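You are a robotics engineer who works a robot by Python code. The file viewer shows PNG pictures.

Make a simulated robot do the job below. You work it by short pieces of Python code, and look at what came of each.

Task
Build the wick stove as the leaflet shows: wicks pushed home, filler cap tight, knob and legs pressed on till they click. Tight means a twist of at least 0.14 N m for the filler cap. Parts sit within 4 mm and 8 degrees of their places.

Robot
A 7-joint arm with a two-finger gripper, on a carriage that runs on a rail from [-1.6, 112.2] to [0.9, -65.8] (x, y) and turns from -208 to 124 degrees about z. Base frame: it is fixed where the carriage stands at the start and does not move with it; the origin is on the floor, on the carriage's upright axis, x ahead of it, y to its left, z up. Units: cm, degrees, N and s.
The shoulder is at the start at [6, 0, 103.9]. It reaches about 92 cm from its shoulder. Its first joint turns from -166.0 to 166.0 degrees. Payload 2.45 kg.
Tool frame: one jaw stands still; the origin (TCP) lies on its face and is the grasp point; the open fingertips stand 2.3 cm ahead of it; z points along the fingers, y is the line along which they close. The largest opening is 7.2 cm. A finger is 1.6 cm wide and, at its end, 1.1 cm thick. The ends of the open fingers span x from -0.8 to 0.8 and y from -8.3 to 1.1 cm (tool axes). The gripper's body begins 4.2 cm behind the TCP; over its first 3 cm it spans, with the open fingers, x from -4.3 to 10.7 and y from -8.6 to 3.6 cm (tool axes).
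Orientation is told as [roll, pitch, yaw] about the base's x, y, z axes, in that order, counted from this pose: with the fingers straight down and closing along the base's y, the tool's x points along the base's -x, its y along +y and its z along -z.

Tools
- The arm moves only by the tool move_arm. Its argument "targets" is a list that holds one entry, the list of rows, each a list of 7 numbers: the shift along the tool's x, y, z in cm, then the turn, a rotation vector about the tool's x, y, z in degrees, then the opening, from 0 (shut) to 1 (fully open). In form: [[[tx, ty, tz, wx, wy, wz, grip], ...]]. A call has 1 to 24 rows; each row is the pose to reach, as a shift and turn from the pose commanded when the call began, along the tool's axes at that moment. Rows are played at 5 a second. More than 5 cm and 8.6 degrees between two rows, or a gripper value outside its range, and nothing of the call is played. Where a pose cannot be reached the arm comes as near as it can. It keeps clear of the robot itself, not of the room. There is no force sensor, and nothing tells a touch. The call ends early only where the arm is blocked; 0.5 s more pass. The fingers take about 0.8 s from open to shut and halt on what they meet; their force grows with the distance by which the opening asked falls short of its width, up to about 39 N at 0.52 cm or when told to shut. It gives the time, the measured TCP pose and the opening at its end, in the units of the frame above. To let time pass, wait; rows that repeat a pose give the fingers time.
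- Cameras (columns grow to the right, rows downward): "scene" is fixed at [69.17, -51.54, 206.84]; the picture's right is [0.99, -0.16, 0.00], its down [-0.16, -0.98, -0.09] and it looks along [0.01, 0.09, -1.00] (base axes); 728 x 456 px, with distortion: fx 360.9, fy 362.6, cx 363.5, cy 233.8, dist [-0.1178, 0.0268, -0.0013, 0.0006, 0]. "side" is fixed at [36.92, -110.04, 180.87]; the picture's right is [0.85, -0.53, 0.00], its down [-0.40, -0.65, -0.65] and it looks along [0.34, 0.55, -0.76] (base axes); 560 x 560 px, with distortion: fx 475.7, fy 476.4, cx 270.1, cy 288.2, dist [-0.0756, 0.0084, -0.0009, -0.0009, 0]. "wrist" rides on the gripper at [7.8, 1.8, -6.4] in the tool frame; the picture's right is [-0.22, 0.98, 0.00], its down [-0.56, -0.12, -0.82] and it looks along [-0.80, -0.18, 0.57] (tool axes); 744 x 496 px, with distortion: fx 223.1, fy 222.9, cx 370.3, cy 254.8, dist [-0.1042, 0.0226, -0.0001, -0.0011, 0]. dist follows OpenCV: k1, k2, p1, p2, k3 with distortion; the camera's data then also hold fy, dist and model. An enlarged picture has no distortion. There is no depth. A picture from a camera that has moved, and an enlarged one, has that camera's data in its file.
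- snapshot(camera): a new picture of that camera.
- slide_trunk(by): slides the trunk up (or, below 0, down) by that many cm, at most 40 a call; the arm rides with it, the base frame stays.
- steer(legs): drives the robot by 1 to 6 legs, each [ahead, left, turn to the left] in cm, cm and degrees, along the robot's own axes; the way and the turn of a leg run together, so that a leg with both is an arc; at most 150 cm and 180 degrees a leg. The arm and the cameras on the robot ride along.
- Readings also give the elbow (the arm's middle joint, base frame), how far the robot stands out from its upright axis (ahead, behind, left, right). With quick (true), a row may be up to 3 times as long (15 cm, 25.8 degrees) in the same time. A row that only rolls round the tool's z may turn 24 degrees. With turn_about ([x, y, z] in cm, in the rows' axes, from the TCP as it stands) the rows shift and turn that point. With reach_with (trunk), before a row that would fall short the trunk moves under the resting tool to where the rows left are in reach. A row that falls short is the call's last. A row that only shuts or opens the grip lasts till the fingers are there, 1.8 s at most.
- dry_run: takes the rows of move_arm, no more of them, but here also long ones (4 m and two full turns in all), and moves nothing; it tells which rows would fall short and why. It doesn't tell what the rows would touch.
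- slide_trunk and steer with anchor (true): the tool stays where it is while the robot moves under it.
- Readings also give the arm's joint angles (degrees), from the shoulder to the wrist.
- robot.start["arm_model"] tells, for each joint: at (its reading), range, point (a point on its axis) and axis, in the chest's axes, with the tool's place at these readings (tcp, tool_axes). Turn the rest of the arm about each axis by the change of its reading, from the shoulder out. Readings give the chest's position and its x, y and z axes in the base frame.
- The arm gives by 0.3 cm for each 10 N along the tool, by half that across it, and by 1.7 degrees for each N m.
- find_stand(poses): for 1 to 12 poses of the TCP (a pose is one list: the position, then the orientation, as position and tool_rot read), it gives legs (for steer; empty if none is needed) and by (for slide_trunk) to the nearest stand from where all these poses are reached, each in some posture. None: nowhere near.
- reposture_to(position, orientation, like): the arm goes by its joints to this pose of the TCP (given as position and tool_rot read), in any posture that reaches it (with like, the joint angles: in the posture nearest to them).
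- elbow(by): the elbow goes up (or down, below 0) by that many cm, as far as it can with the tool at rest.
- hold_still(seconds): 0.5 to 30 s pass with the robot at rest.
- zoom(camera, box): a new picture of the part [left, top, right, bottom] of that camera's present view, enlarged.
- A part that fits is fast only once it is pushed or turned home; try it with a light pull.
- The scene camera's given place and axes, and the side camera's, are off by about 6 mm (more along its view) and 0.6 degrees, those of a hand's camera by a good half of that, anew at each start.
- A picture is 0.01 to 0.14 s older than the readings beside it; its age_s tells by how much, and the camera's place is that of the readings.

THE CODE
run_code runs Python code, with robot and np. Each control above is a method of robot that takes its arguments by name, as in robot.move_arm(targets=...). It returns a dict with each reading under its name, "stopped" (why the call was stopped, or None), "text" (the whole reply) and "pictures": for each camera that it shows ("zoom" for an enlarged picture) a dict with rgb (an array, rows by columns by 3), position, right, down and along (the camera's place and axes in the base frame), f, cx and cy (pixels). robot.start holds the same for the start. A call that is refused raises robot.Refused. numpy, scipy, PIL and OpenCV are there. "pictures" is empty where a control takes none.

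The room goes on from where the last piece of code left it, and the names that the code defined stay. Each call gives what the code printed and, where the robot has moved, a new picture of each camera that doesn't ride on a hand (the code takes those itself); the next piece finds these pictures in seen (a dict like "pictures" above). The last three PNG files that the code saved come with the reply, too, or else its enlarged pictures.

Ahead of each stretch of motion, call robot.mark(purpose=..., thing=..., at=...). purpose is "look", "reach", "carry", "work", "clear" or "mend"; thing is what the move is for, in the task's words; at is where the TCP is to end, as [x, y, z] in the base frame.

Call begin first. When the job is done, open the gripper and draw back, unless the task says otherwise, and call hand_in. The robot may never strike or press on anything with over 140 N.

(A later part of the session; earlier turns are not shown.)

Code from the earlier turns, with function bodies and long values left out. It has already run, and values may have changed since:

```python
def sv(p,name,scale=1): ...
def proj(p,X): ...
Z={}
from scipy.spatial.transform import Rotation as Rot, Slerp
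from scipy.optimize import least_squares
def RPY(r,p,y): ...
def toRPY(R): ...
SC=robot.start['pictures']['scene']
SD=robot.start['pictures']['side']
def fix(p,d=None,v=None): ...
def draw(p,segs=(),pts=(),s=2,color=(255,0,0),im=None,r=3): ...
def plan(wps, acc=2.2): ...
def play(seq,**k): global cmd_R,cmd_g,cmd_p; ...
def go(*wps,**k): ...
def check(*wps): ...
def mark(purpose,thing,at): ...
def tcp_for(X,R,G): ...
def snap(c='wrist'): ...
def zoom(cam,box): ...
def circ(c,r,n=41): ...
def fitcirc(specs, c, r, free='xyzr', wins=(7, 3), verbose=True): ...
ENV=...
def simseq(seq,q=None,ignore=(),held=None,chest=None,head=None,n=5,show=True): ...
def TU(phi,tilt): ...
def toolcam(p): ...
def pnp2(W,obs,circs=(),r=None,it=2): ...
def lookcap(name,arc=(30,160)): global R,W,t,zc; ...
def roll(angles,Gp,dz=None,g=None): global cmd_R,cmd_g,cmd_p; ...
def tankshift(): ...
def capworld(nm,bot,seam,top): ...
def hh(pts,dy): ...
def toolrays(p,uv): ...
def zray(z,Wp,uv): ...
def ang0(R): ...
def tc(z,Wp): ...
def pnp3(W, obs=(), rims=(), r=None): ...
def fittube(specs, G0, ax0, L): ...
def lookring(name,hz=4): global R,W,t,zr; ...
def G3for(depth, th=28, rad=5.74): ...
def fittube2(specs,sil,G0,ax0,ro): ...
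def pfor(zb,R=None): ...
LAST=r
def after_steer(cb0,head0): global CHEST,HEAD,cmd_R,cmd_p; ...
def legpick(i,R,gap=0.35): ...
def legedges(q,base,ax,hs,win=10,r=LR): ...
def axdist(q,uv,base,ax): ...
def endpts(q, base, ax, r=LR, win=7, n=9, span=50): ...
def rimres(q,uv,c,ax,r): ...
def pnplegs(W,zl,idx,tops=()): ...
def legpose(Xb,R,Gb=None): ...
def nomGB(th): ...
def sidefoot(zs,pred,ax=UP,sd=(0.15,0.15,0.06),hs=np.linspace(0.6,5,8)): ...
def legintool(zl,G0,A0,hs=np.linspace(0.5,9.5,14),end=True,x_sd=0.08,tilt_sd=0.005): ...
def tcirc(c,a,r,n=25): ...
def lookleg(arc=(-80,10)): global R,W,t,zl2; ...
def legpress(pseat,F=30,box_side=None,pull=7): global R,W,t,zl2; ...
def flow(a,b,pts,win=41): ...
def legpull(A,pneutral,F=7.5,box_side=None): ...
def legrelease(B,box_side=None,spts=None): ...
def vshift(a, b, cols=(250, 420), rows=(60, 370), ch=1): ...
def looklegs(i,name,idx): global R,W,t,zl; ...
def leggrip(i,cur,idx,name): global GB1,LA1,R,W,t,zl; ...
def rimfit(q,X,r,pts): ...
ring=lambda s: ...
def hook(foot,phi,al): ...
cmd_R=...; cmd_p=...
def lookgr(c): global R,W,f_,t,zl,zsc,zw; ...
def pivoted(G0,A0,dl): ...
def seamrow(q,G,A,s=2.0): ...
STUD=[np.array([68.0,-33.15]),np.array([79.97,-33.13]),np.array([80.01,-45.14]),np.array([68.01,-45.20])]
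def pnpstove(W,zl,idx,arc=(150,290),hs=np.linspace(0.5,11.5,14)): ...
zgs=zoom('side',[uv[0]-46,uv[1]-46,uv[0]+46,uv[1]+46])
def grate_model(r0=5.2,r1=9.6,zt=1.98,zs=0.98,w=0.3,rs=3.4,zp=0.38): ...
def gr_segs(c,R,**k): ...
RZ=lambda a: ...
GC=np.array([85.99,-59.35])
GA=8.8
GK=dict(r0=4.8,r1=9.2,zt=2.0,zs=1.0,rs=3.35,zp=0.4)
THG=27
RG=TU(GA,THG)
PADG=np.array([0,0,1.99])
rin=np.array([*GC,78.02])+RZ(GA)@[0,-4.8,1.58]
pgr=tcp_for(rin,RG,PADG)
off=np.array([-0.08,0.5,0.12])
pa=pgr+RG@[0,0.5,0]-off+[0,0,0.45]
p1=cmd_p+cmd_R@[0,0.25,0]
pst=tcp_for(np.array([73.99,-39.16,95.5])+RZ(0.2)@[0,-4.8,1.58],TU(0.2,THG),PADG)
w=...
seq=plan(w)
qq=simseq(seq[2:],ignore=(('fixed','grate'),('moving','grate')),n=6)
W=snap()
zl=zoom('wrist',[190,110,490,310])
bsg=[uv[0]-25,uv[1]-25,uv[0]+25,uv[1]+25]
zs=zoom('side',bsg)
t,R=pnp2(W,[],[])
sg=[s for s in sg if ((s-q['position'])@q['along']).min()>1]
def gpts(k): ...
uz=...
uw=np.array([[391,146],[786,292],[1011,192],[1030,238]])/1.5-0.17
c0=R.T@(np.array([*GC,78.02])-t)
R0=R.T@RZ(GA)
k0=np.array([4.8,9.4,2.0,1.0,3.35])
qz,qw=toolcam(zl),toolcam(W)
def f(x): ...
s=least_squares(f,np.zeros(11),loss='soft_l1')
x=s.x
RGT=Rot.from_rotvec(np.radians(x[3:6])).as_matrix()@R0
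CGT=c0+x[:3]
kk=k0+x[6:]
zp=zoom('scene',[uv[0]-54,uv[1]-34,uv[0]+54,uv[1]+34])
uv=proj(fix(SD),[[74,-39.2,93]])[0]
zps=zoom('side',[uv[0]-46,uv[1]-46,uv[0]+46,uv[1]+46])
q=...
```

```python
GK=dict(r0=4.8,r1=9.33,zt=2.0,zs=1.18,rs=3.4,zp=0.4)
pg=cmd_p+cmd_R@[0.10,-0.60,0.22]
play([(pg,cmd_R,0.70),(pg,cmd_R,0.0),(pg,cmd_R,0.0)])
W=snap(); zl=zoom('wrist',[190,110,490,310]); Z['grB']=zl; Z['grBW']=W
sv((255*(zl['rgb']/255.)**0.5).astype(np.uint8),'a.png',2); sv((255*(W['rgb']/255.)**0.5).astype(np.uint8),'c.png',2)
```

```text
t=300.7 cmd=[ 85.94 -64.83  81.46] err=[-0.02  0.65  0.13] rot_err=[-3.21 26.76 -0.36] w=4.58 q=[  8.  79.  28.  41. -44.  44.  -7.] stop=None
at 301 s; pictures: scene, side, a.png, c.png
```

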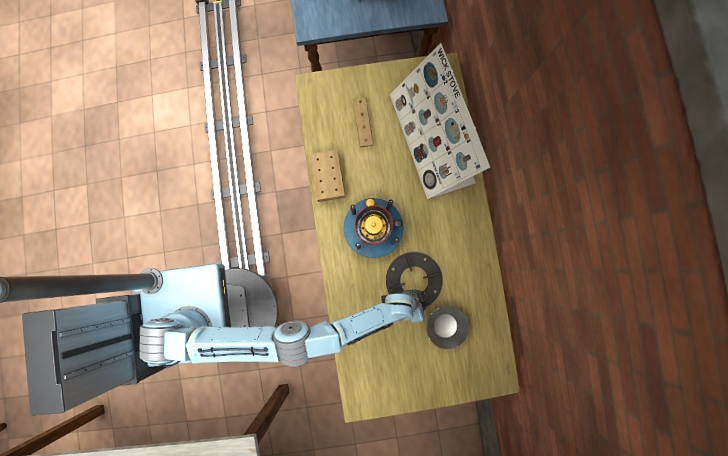

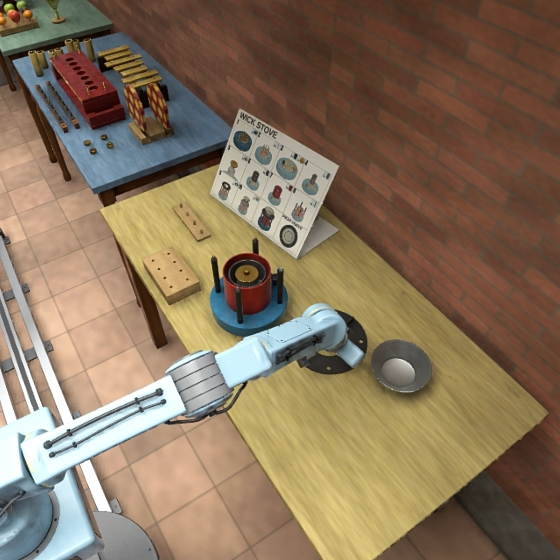

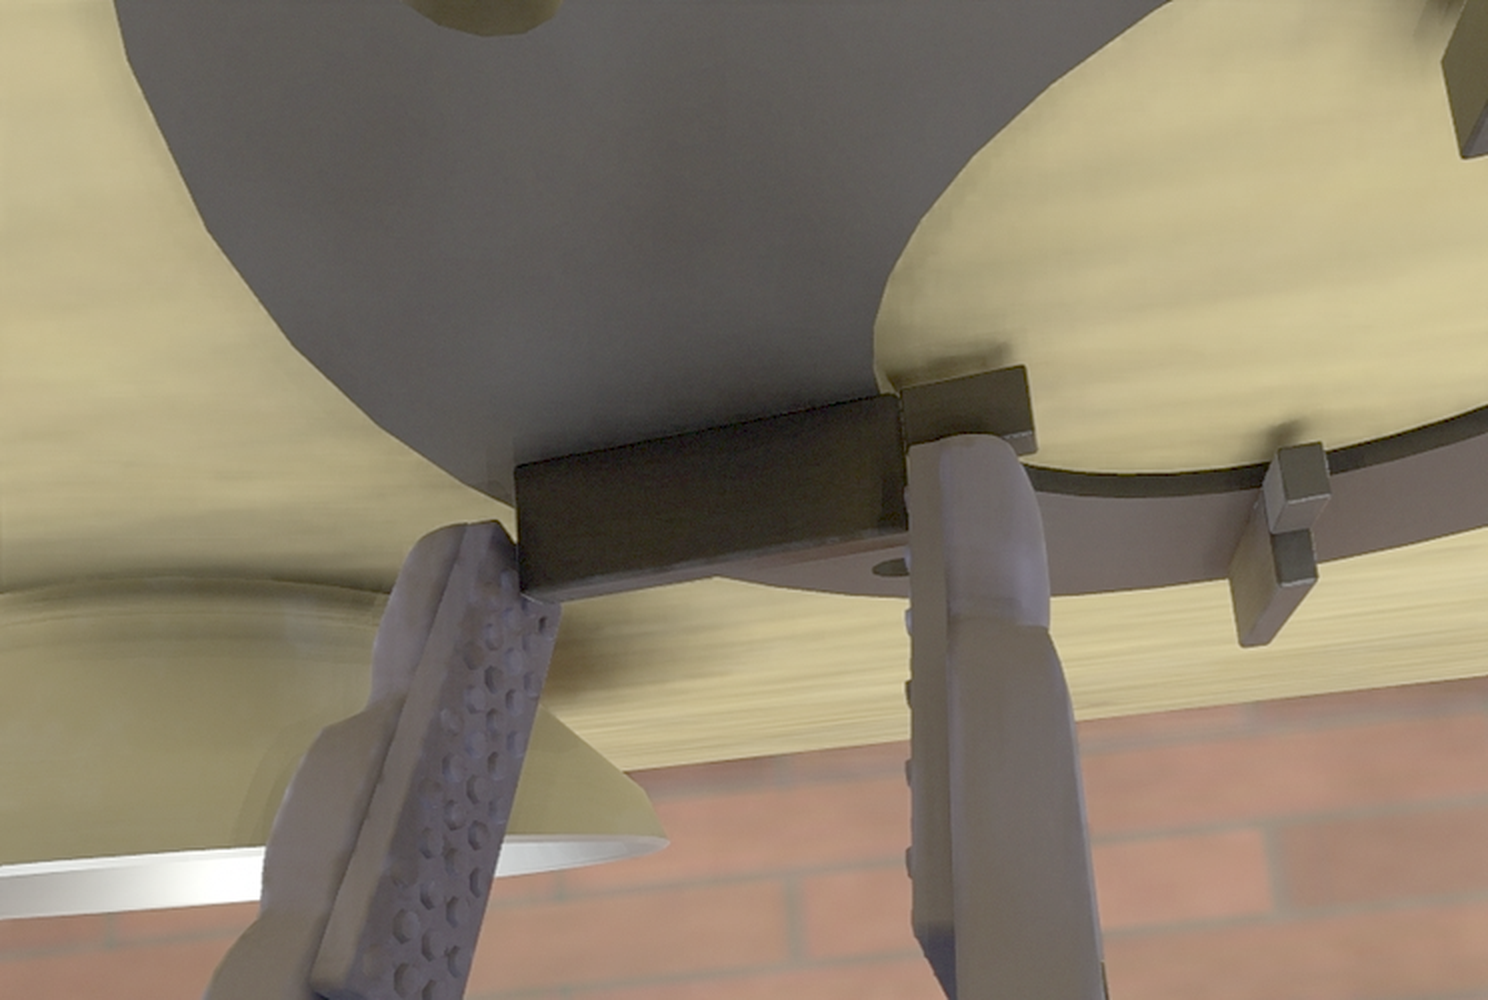

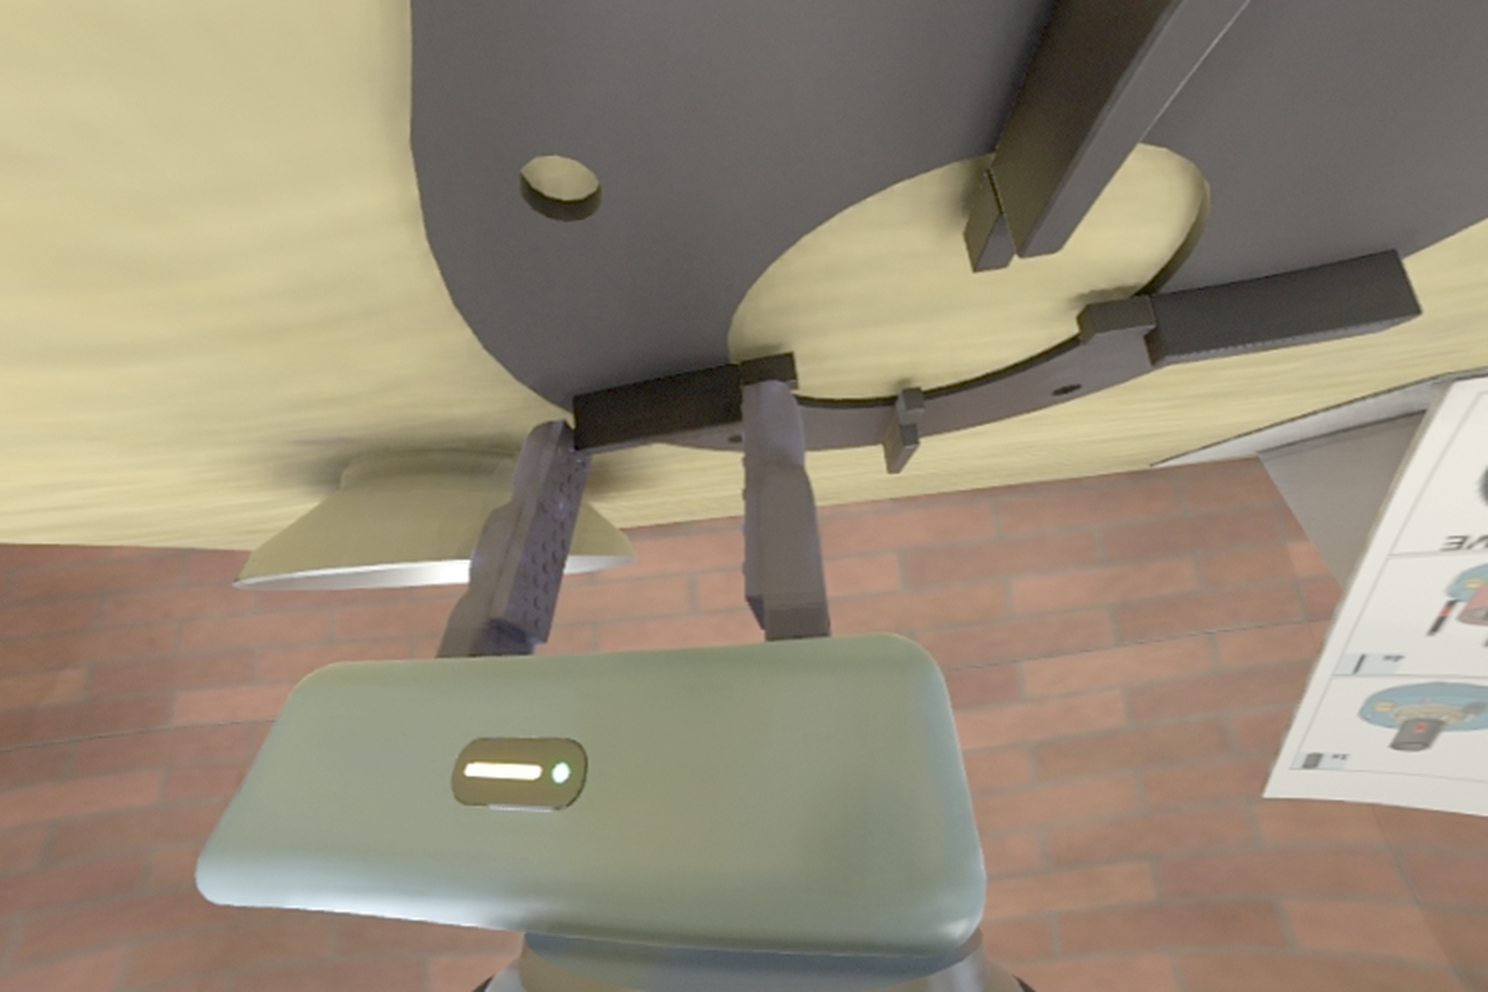

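```python
import types
used={}
def names(co):
    s=set(co.co_names)
    for c in co.co_consts:
        if isinstance(c,types.CodeType): s|=names(c)
    return s
g_=globals()
for n_,fn in list(g_.items()):
    if isinstance(fn,types.FunctionType) and fn.__module__==go.__module__:
        for k_ in names(fn.__code__):
            if k_ in g_ and not isinstance(g_[k_],(types.FunctionType,types.ModuleType,type)): used.setdefault(k_,[]).append(n_)
print({k:v[:3] for k,v in used.items()})
```

```text
{'CUR': ['zoom', 'snap'], 'robot': ['zoom', 'dry', 'play'], 'OBS': ['add', 'BA', 'readres'], 'R0': ['RPY', 'toRPY', 'f'], 'AX': ['fk'], 'q0': ['fk'], 'PT': ['fk'], 'AM': ['fk'], 'cmd_p': ['row', 'plan', 'report'], 'cmd_R': ['row', 'plan', 'report'], 'r_': ['ik_step', 'viewid', 'BA'], 'SC': ['camid', 'zoomat', 'lookgr'], 'SD': ['camid', 'zoomat'], 'VD': ['fix', 'BA', 'truetool'], 'DEL': ['fix', 'BA', 'toolcam'], 'x': ['BA', 'pnp', 'holefit'], 'GROUPS': ['BA'], 'EXTRA': ['BA'], 'P': ['BA', 'wick_grasp', 'wick_above'], 'CAMR': ['toolpose', 'updmount', 'truetool'], 'CAMP': ['toolpose', 'updmount', 'truetool'], 'Z': ['fingres', 'next_wick', 'look_tip'], 'FING2': ['fingres'], 'cmd_g': ['plan', 'play', 'vplan'], 'LOG': ['report', 'legpress'], 'LAST': ['report', 'pnp', 'fetch'], 'VIEWS': ['regview', 'updmount', 'readres'], 'uz': ['f'], 'c0': ['f'], 'qw': ['f'], 'k0': ['f'], 'qz': ['f'], 'uw': ['f'], 'LC': ['rectify', 'leafdist'], 'GW': ['wick_grasp'], 'RW': ['wick_grasp', 'wick_above', 'insert'], 'LW': ['wick_above'], 'GH': ['wick_above', 'tipfind', 'look_tip'], 'FILLED': ['ringview'], 'HOLES': ['ringview'], 'yax': ['next_wick', 'close_wick'], 'P0': ['update_wick'], 'ENV': ['clear'], 'TZ': ['clear'], 'CHEST': ['simseq', 'after_steer'], 'HEAD': ['simseq', 'after_steer'], 'zc': ['lookcap'],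 'W': ['lookcap', 'lookring', 'lookleg'], 'NECK': ['lookcap'], 'uvs': ['tankshift'], 'S0': ['tankshift'], 'TC': ['lookring', 'pfor'], 'zr': ['lookring'], 'R3b': ['pfor'], 'offs': ['pfor'], 'Gb': ['pfor'], 'LG': ['legpick', 'pnplegs', 'looklegs'], 'LZ0': ['legpick', 'pnplegs', 'looklegs'], 'ELL': ['legpick', 'nomGB', 'legintool'], 'PC': ['legpick', 'nomGB', 'leggrip'], 'UP': ['pnplegs', 'leggrip', 'pnpstove'], 'LZ1': ['pnplegs', 'looklegs'], 'LR': ['pnplegs', 'legintool', 'sidefoot'], 'GB': ['legpose'], 't': ['lookleg', 'looklegs', 'leggrip'], 'zl2': ['lookleg'], 'R': ['lookleg', 'looklegs', 'leggrip'], 'LA1': ['lookleg', 'leggrip', 'ring'], 'RED': ['lookleg', 'pnpstove'], 'GB1': ['lookleg', 'leggrip', 'ring'], 'LZ2': ['looklegs'], 'zl': ['looklegs', 'leggrip', 'lookgr'], 'e1': ['ring'], 'e2': ['ring'], 'a': ['ring'], 'TH': ['hook'], 'BL': ['lookgr'], 'zw': ['lookgr'], 'f_': ['lookgr'], 'zsc': ['lookgr'], 'STUD': ['pnpstove']}
at 301 s; pictures: none, as the robot has not moved
```

```python
R0=np.diag([-1.,1.,-1.]); assert np.allclose(TU(GA,THG),RG)
print(np.degrees(Rot.from_matrix(RPY(*LAST['tool_rot'])@cmd_R.T).as_rotvec()))
ENV.pop('grate',None)
mark('carry','grate',pst)
go(dict(p=cmd_p+[-0.3,0,2.2],v=0.8))
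W=snap(); zl=zoom('wrist',[190,110,490,310]); Z['grC']=zl; Z['grCW']=W
im=np.dstack([Z['grBW']['rgb'][:,:,1],W['rgb'][:,:,1],W['rgb'][:,:,1]]); sv((255*(im/255.)**0.5).astype(np.uint8),'ov.png',2)
sv((255*(zl['rgb']/255.)**0.5).astype(np.uint8),'a.png',2)
```

```text
[ 0.37 -0.05 -0.32]
t=301.9 cmd=[ 85.64 -64.83  83.66] err=[-0.08  0.45  0.04] rot_err=[ 0.48 -0.23 -0.37] w=4.58 q=[  9.  76.  28.  44. -43.  44.  -7.] stop=None
at 302 s; pictures: scene, side, ov.png, a.png
```

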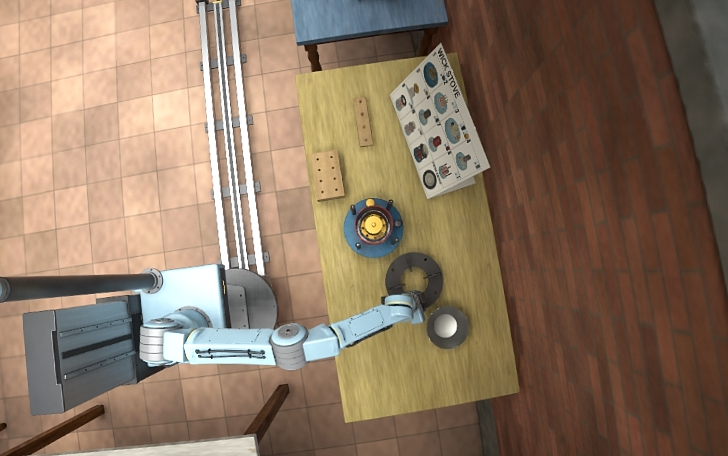

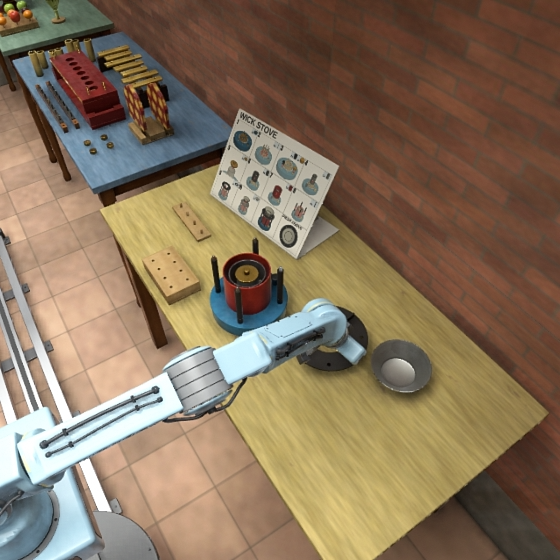

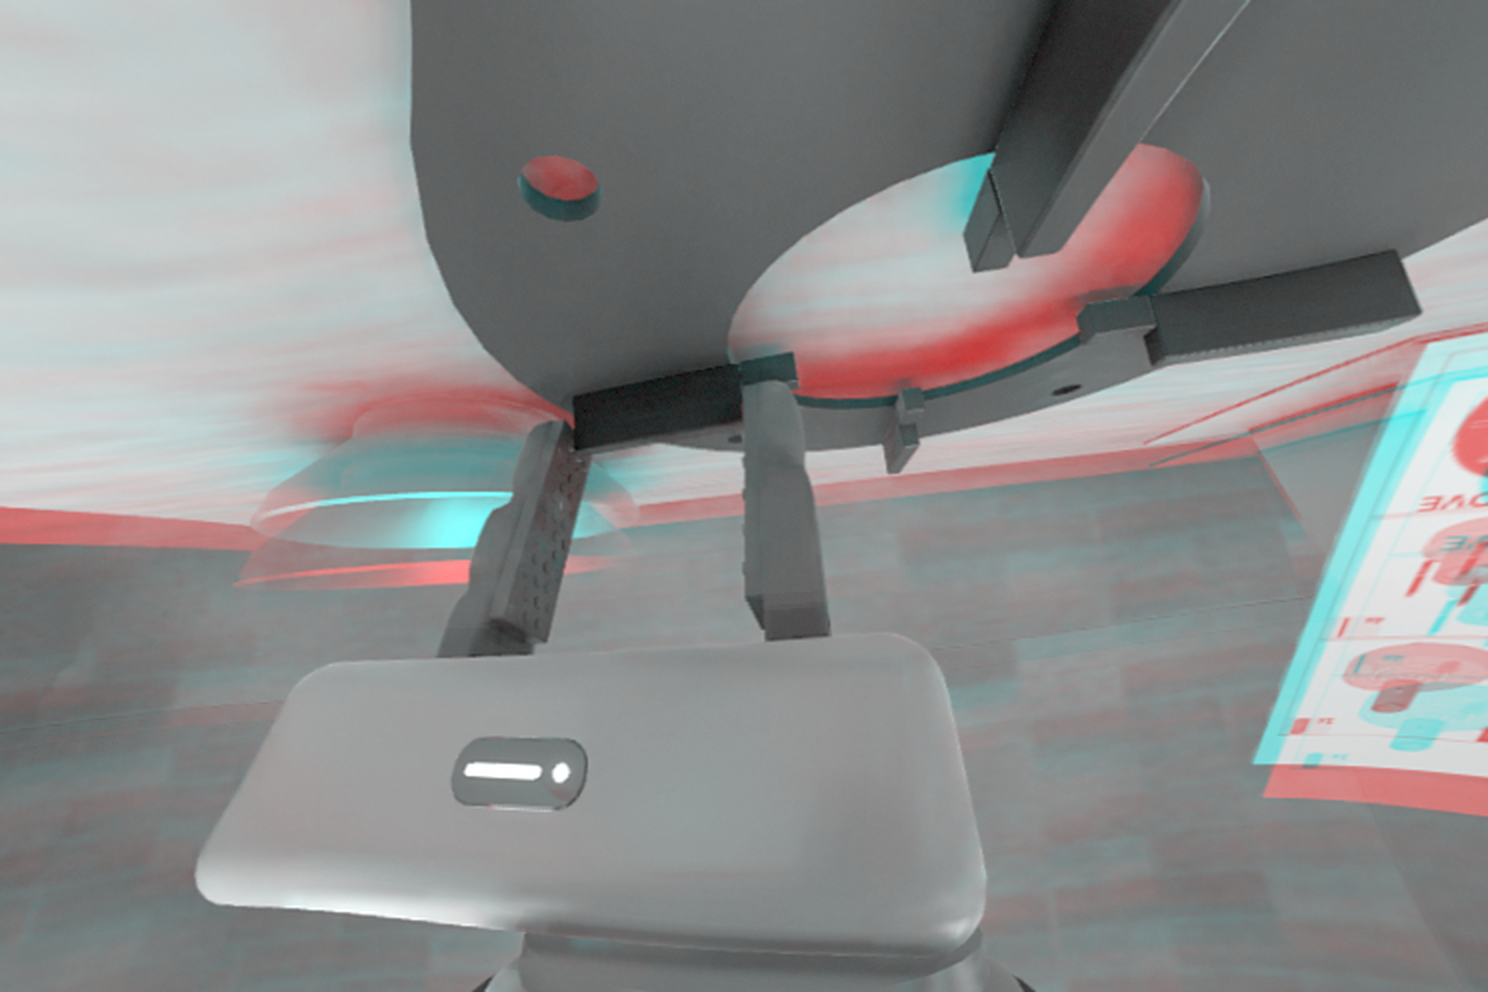

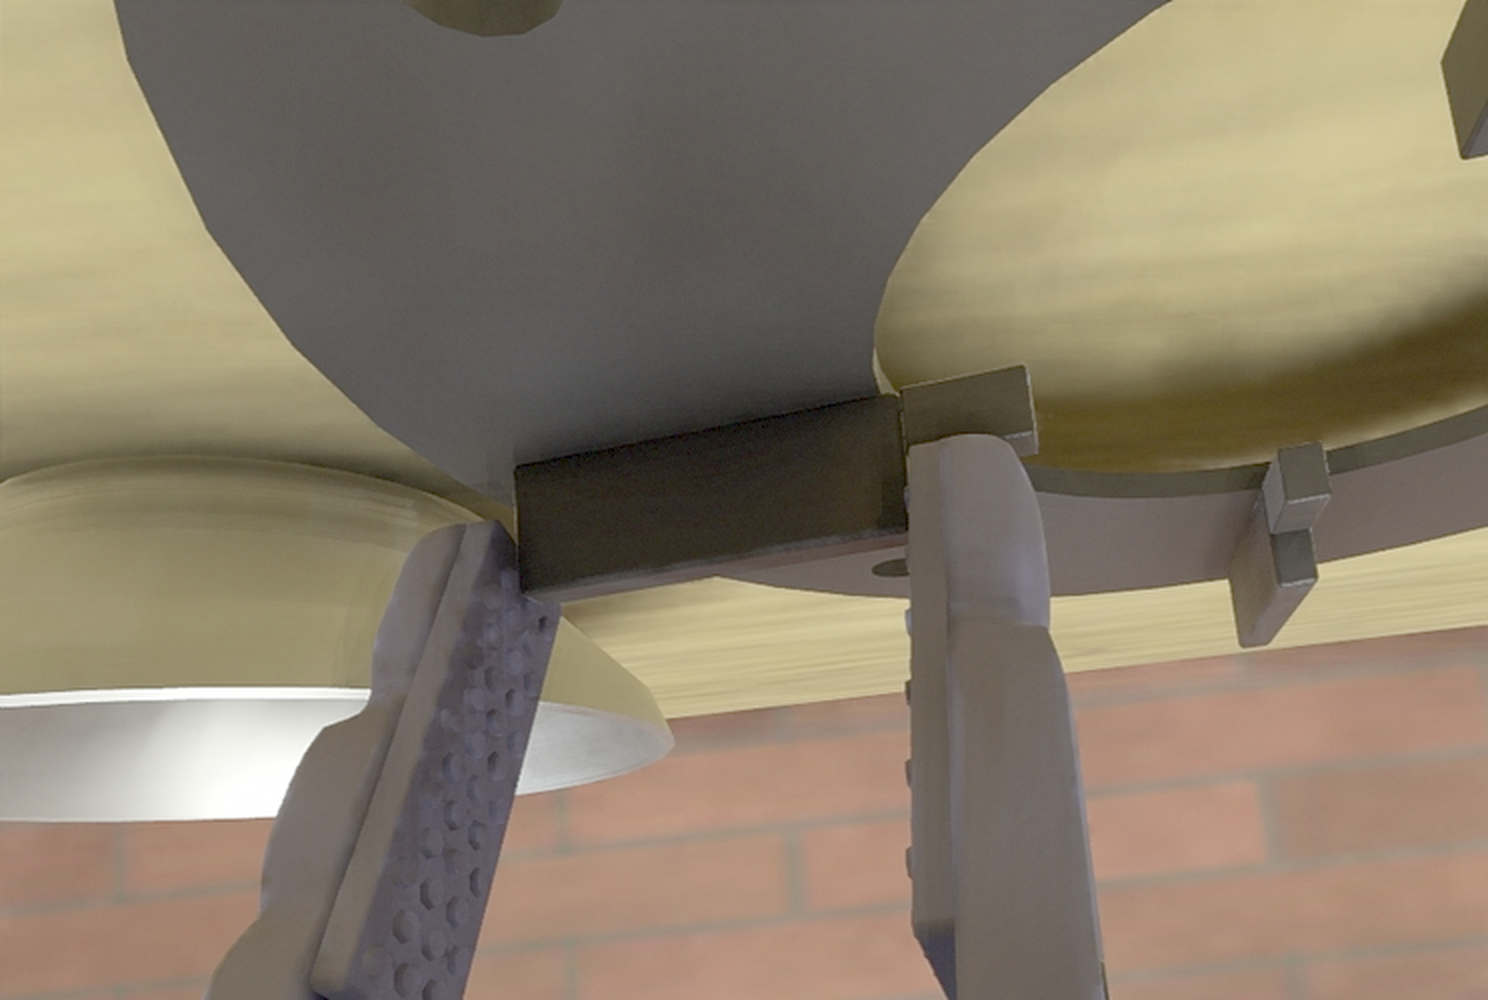

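```python
def fitgr(W,zl,uz_,iz,uw_,c_init,R_init):
    kq=np.array([4.8,9.33,1.98,1.18,3.4]); qz_,qw_=toolcam(zl),toolcam(W); a_,b_=gpts(kq)
    def ff(x):
        Rg=Rot.from_rotvec(np.radians(x[3:6])).as_matrix()@R_init; c=c_init+x[:3]
        return np.concatenate([x[:3]/0.15,x[3:6]/0.5,(proj(qz_,a_[iz]@Rg.T+c)-uz_).ravel()/1.2,(proj(qw_,b_@Rg.T+c)-uw_).ravel()/1.0])
    s_=least_squares(ff,np.zeros(6),loss='soft_l1'); print(s_.x,np.round(s_.fun[6:],1))
    return c_init+s_.x[:3],Rot.from_rotvec(np.radians(s_.x[3:6])).as_matrix()@R_init
uz2=np.array([[515,466],[522,593],[1026,366],[1463,158],[1441,63],[1277,448],[1323,443],[1280,584],[1317,579],[1240,646]])/2-0.25
uw2=np.array([[561,188],[1066,390],[1395,250],[1421,312]])/2-0.25
CGT2,RGT2=fitgr(W,zl,uz2,[0,1,3,4,5,7,8,9,10,11],uw2,CGT+[-0.05,0.6,-0.1],RGT)
t,R=pnp2(W,[],[]); print('centre',t+R@CGT2,'rot',np.degrees(Rot.from_matrix(R@RGT2).as_rotvec()))
SC_=np.mean(STUD,0); v_=np.array(STUD)-SC_; SA=np.mean(np.degrees(np.arctan2(v_[:,1],v_[:,0]))%90-45); print(SC_,SA)
rerr=Rot.from_rotvec(np.radians([0.45,-0.15,-0.25])).as_matrix()
RS=rerr.T@RZ(SA)@RGT2.T; print(toRPY(RS))
def grp(c,Rc=None,off=np.array([-0.05,0.45,0.05])):
    Rc=RS if Rc is None else Rc
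    return np.array(c)-(rerr@Rc)@CGT2-off
heldg=np.vstack([circ([0,0,0],r_g,61) for r_g in (10.2,8.5,7,5)])@RGT2.T+CGT2
RM=Rot.from_rotvec(0.5*Rot.from_matrix(RS@cmd_R.T).as_rotvec()).as_matrix()@cmd_R
w=[dict(p=grp([82,-59.3,91],cmd_R),v=3.6,b=4),dict(p=grp([78.5,-57.5,100.0],RM),R=RM,v=3.6,b=3),dict(p=grp([*(SC_+[0.3,-1.5]),99.0]),R=RS,v=3.2,b=1.2),dict(p=grp([*SC_,97.25]),v=1.2)]
seq=plan(w); qq=simseq(seq,held=heldg,n=8); check(*w)
for s_ in seq: print(np.round(s_[0]+s_[1]@CGT2,1),end=' ')
```

```text
[ 0.01  0.02  0.02  0.15  0.15 -0.01] [-0.4 -1.3 -0.3  0.9  0.8 -2.  -0.5  1.3 -0.1 -1.2  0.  -0.4  0.3 -1.7 -0.6  1.2  1.9  0.6 -0.8  1.3  1.3  1.3 -0.2  0.1 -0.4 -2.1  0.4  1.1]
pnp rms=nan sd [0.07 0.07 0.07 0.09 0.09 0.09] true-cmd [-0.07  0.45  0.04] rot [ 0.51 -0.19 -0.35]
centre [ 85.71 -59.51  80.12] rot [-0.21 -0.09  8.71]
[ 74.   -39.16] 0.15501146937274335
[  0.27 -27.04   0.03]
 rows 15 ikerr 0.00 q_end [-11.  46.  18.  74. -47.  45.  31.] q4min 48 q7 -6..31 | held/legS1 0.4@14, held/legS0 0.4@14, held/legS2 0.5@14, held/legS3 0.5@14, held/pan 1.7@0, held/tank 3.0@0, held/tube3 3.6@14, held/table 3.9@0
15 rows; every row is in reach
[ 85.1 -60.   82. ] [ 84.  -59.9  85.2] [ 82.9 -59.8  88.4] [ 81.8 -59.5  91.5] [ 80.6 -59.   94.6] [ 79.4 -58.4  97.6] [ 78.4 -56.9  99.5] [ 77.6 -54.4  99.7] [ 76.9 -51.5  99.5] [ 76.2 -48.6  99.4] [ 75.5 -45.7  99.2] [ 74.8 -42.9  99. ] [ 74.3 -41.1  98.7] [ 74.2 -40.3  98. ] [ 74.  -39.6  97.2]
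at 302 s; pictures: scene, side
```

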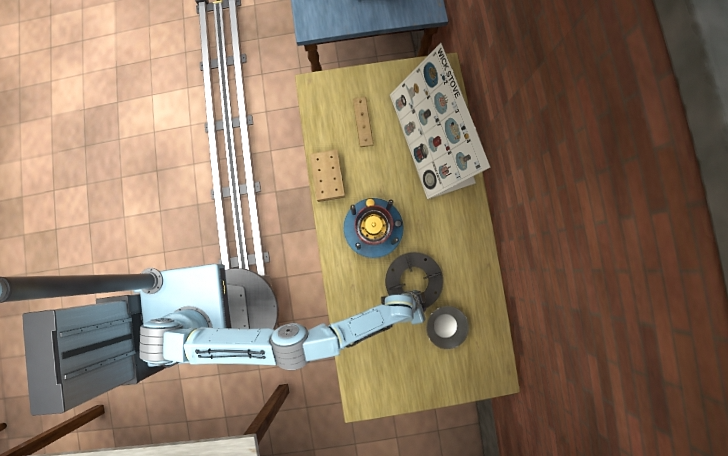

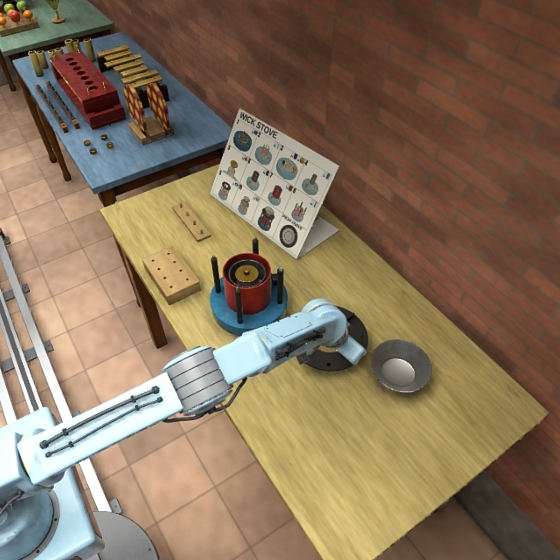

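```python
play(seq)
def lookst():
    global W,zl,zp,zps,t,R
    W=snap(); zl=zoom('wrist',[190,110,490,310])
    uv=proj(fix(SC),[[74,-39.2,96]])[0]; zp=zoom('scene',[uv[0]-57,uv[1]-36,uv[0]+57,uv[1]+36])
    uv=proj(fix(SD),[[74,-39.2,95]])[0]; zps=zoom('side',[uv[0]-50,uv[1]-50,uv[0]+50,uv[1]+50])
    t=np.array(LAST['position']); R=RPY(*LAST['tool_rot'])
lookst(); c_=t+R@CGT2; Rg_=R@RGT2; print(c_,np.degrees(Rot.from_matrix(Rg_).as_rotvec()))
def showgr(c_,Rg_):
    for nm,p in (('a.png',zp),('b.png',zps)):
        q=dict(fix(p)); q['rgb']=(255*(p['rgb']/255.)**0.6).astype(np.uint8)
        im=draw(q,gr_segs(c_,Rg_,**GK)[:1]+gr_segs(c_,Rg_,**GK)[2:3]+gr_segs(c_,Rg_,**GK)[3::4],[],s=2,color=(0,255,255))
        sv(draw(q,[],[[*s_,96.63] for s_ in STUD],s=2,color=(255,0,0),im=im),nm)
showgr(c_,Rg_); sv((255*(W['rgb']/255.)**0.5).astype(np.uint8),'c.png',2)
```

```text
t=305.4 cmd=[ 73.19 -44.41 100.77] err=[0.03 0.46 0.28] rot_err=[ 0.56 -0.17 -0.34] w=4.58 q=[-11.  46.  17.  74. -46.  45.  32.] stop=None
[ 74.09 -39.14  97.49] [ 0.11 -0.02  0.07]
at 305 s; pictures: scene, side, a.png, b.png, c.png
```

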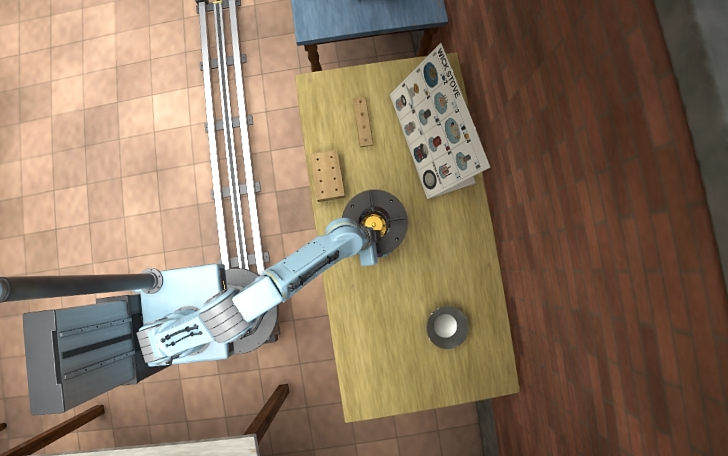

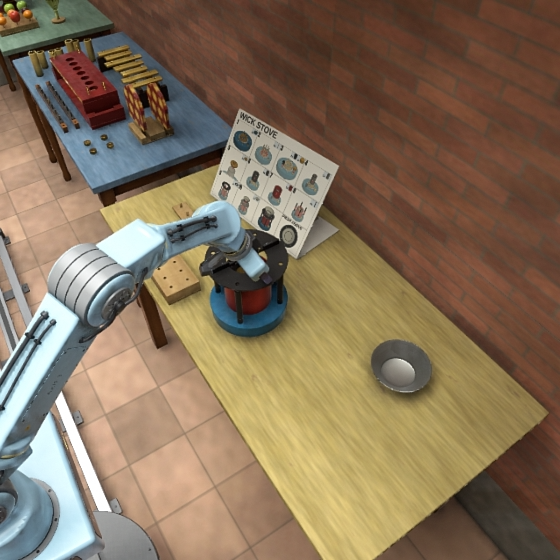

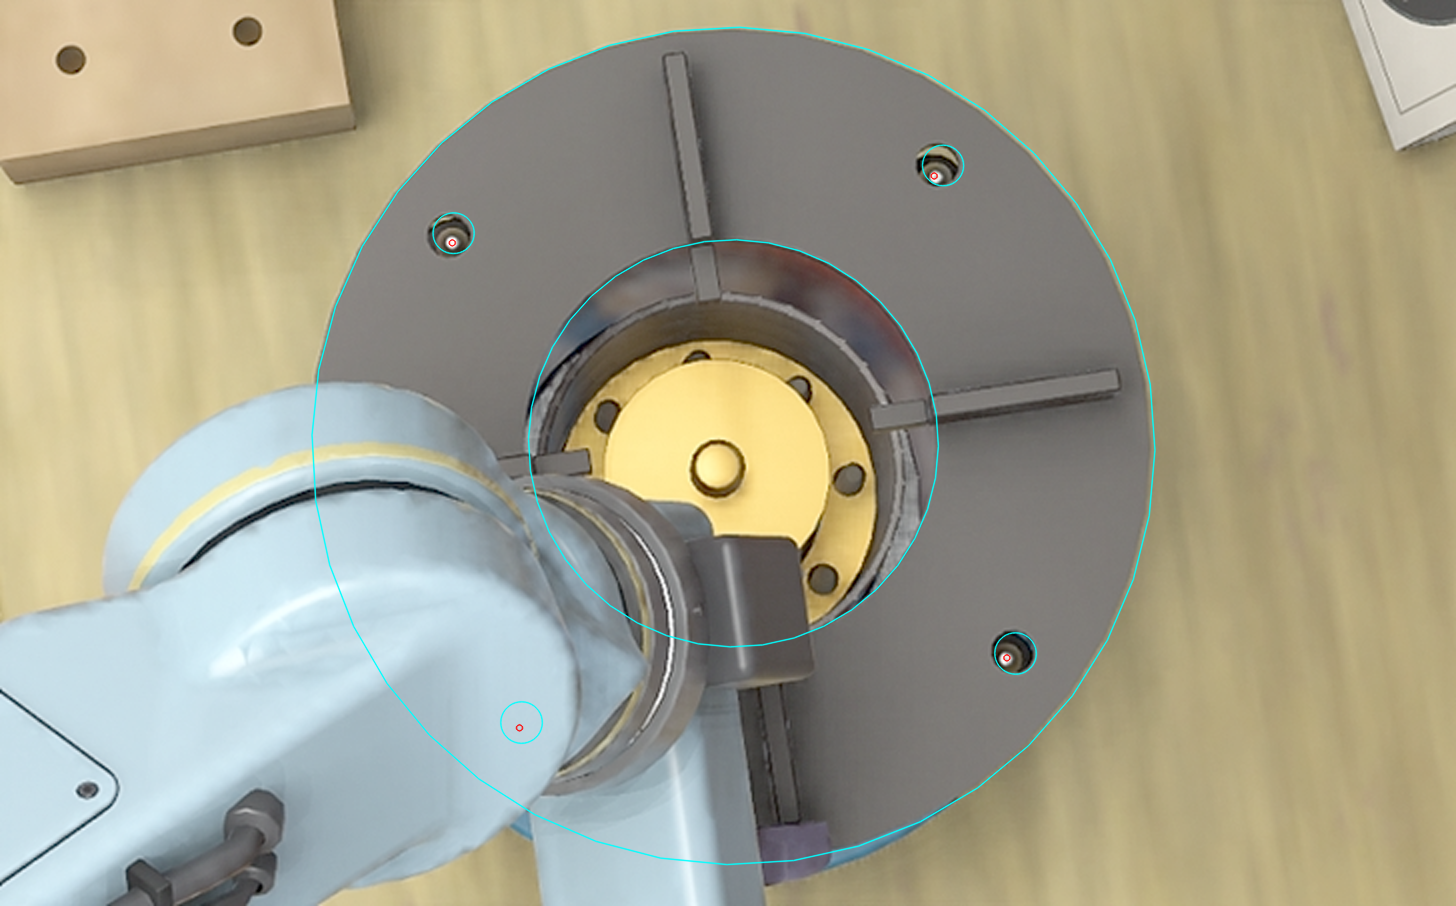

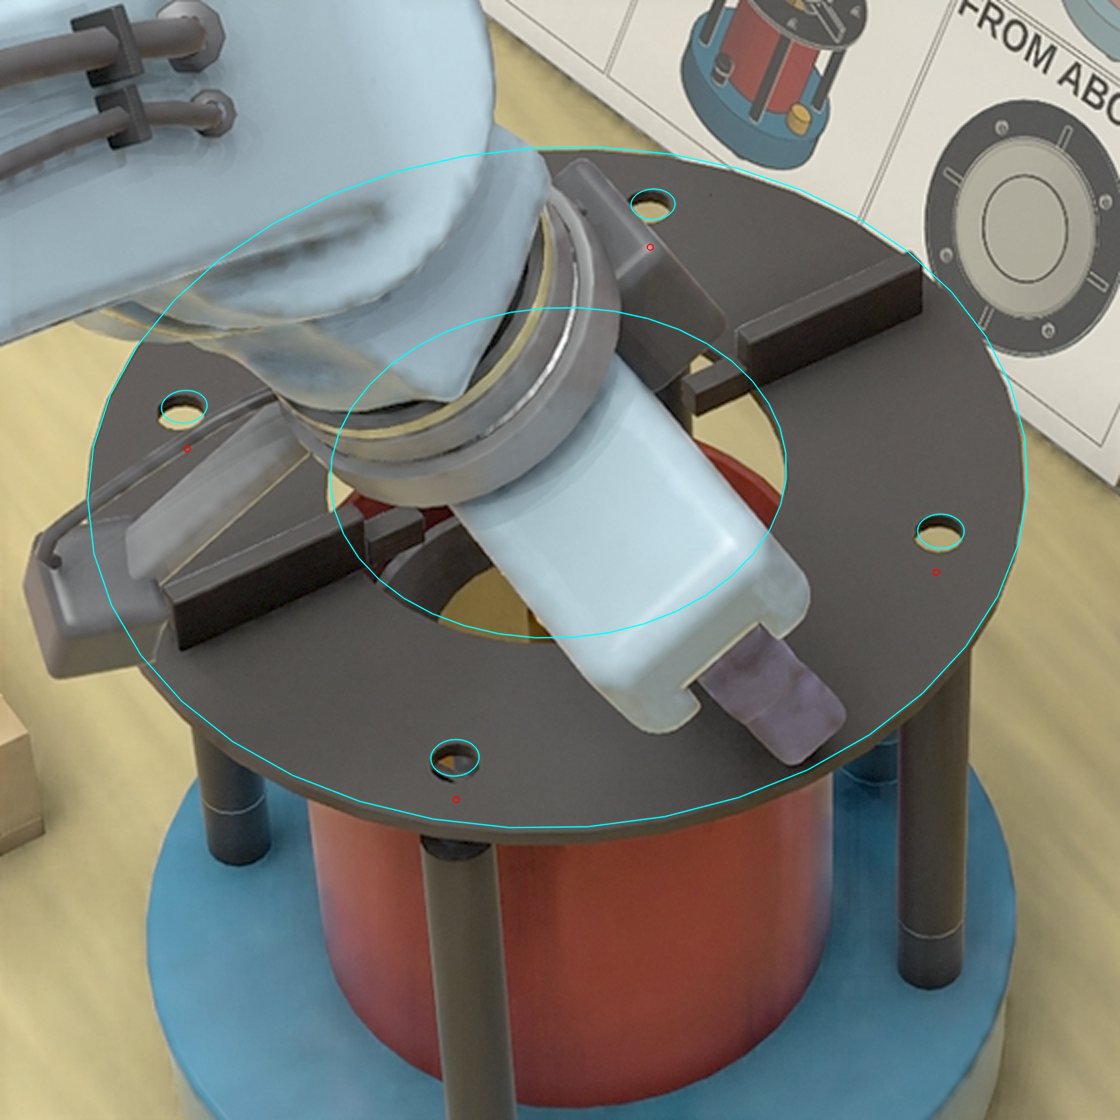

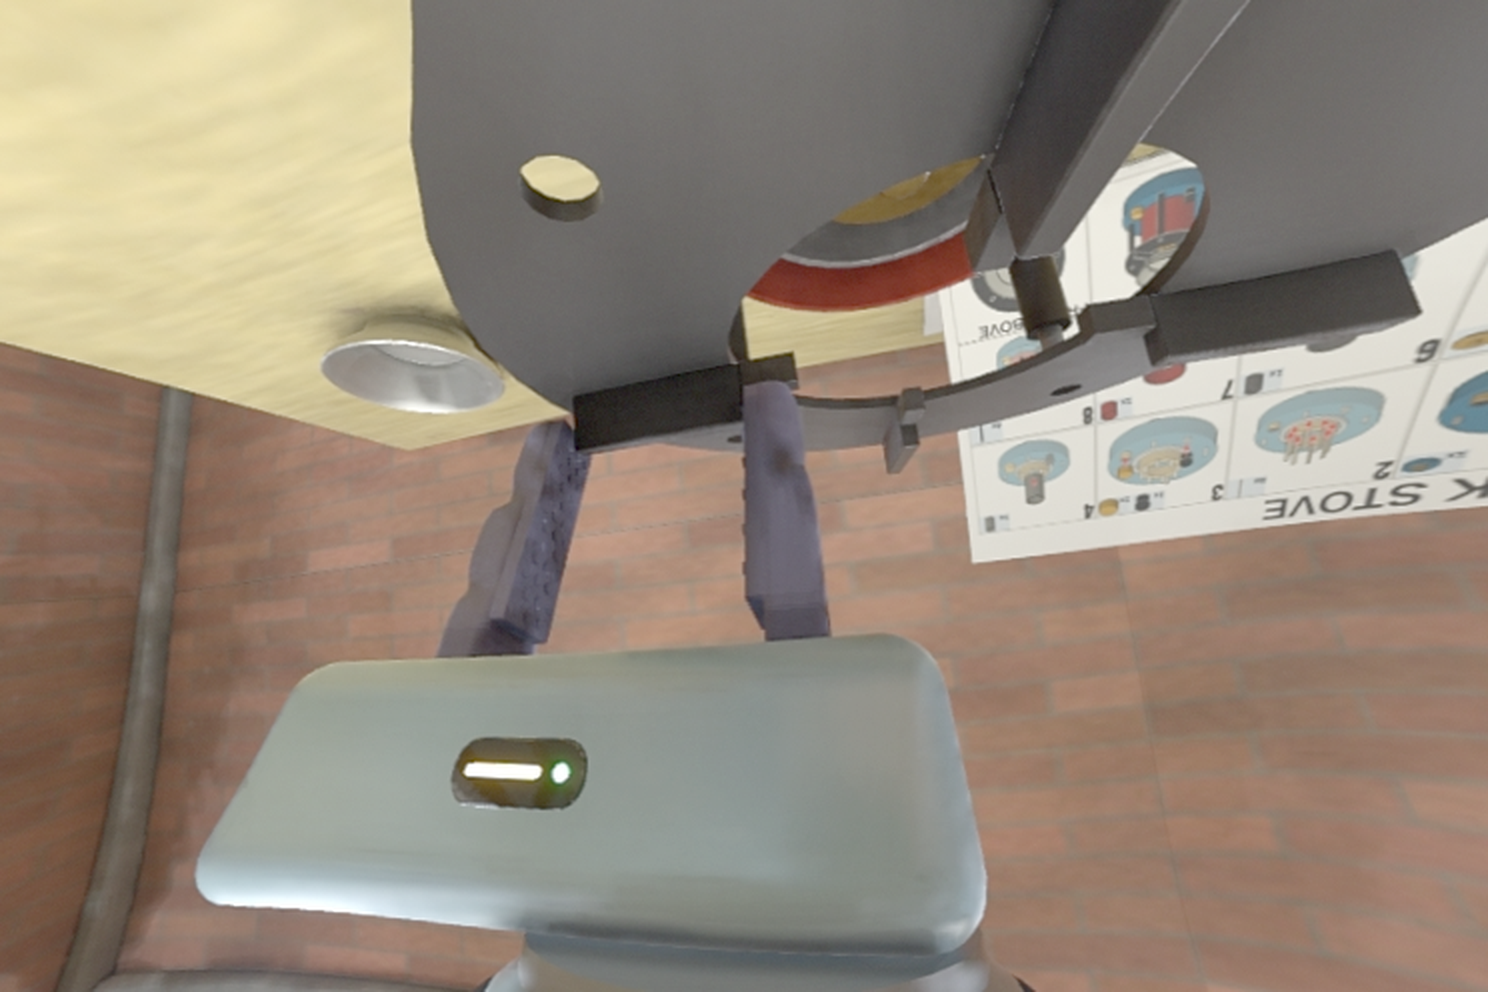

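```python
hs_=[]
for k,i in ((1,0),(0,1),(3,2)):
    X=c_+Rg_@(RZ(90*k)@[6.01,6.01,0.4])+[-0.07,0,0]
    x_=fitcirc([(zp,None,1)],X-[0,0,0.1],0.53,'xy',wins=(3,2),verbose=False); hs_.append(x_[:2]-STUD[i]); print(i,x_,x_[:2]-STUD[i])
print('mean',np.mean(hs_,0))
xo=fitcirc([(zp,(-60,150))],c_+[0,0,0.3],10.2,'xyr'); print(xo[:2]-SC_)
for k,i in ((1,0),(3,2),(2,3)):
    X=c_+Rg_@(RZ(90*k)@[6.01,6.01,0.4])+[-0.07,0,0]
    x_=fitcirc([(zps,(170,330))],X,0.53,'z',wins=(4,2),verbose=False); print(i,x_)
```

```text
0 [ 67.95 -33.17  97.8    0.53] [-0.05 -0.02]
1 [ 79.97 -33.06  97.81   0.53] [0.   0.07]
2 [ 80.07 -45.08  97.78   0.53] [0.06 0.06]
mean [0.   0.04]
circle [ 74.01 -39.12  97.79  10.17] n 90 mad 0.009
[0.02 0.03]
0 [ 68.   -33.13  97.78   0.53]
2 [ 80.04 -45.14  97.84   0.53]
3 [ 68.02 -45.15  97.79   0.53]
at 305 s; pictures: none, as the robot has not moved
```

```python
Rn=RZ(-0.25)@cmd_R; cc=cmd_p+cmd_R@CGT2; pn=cc+[-0.01,-0.035,0]-Rn@CGT2
go(dict(p=pn+[0,0,-0.4],R=Rn,v=0.6),dict(p=pn+[0,0,-1.95],v=0.45))
lookst(); c_=t+R@CGT2; Rg_=R@RGT2; print(c_,np.degrees(Rot.from_matrix(Rg_).as_rotvec()))
showgr(np.array([*SC_,95.5]),RZ(SA))
im=np.dstack([Z['grCW']['rgb'][:,:,1],W['rgb'][:,:,1],W['rgb'][:,:,1]]); sv((255*(im/255.)**0.5).astype(np.uint8),'c.png',2)
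```

```text
t=306.8 cmd=[ 73.16 -44.44  98.82] err=[0.1  0.34 0.24] rot_err=[ 0.47 -0.27 -0.03] w=4.58 q=[-12.  48.  16.  75. -46.  43.  34.] stop=None
[ 74.13 -39.29  95.5 ] [ 0.02 -0.12  0.12]
at 307 s; pictures: scene, side, a.png, b.png, c.png
```

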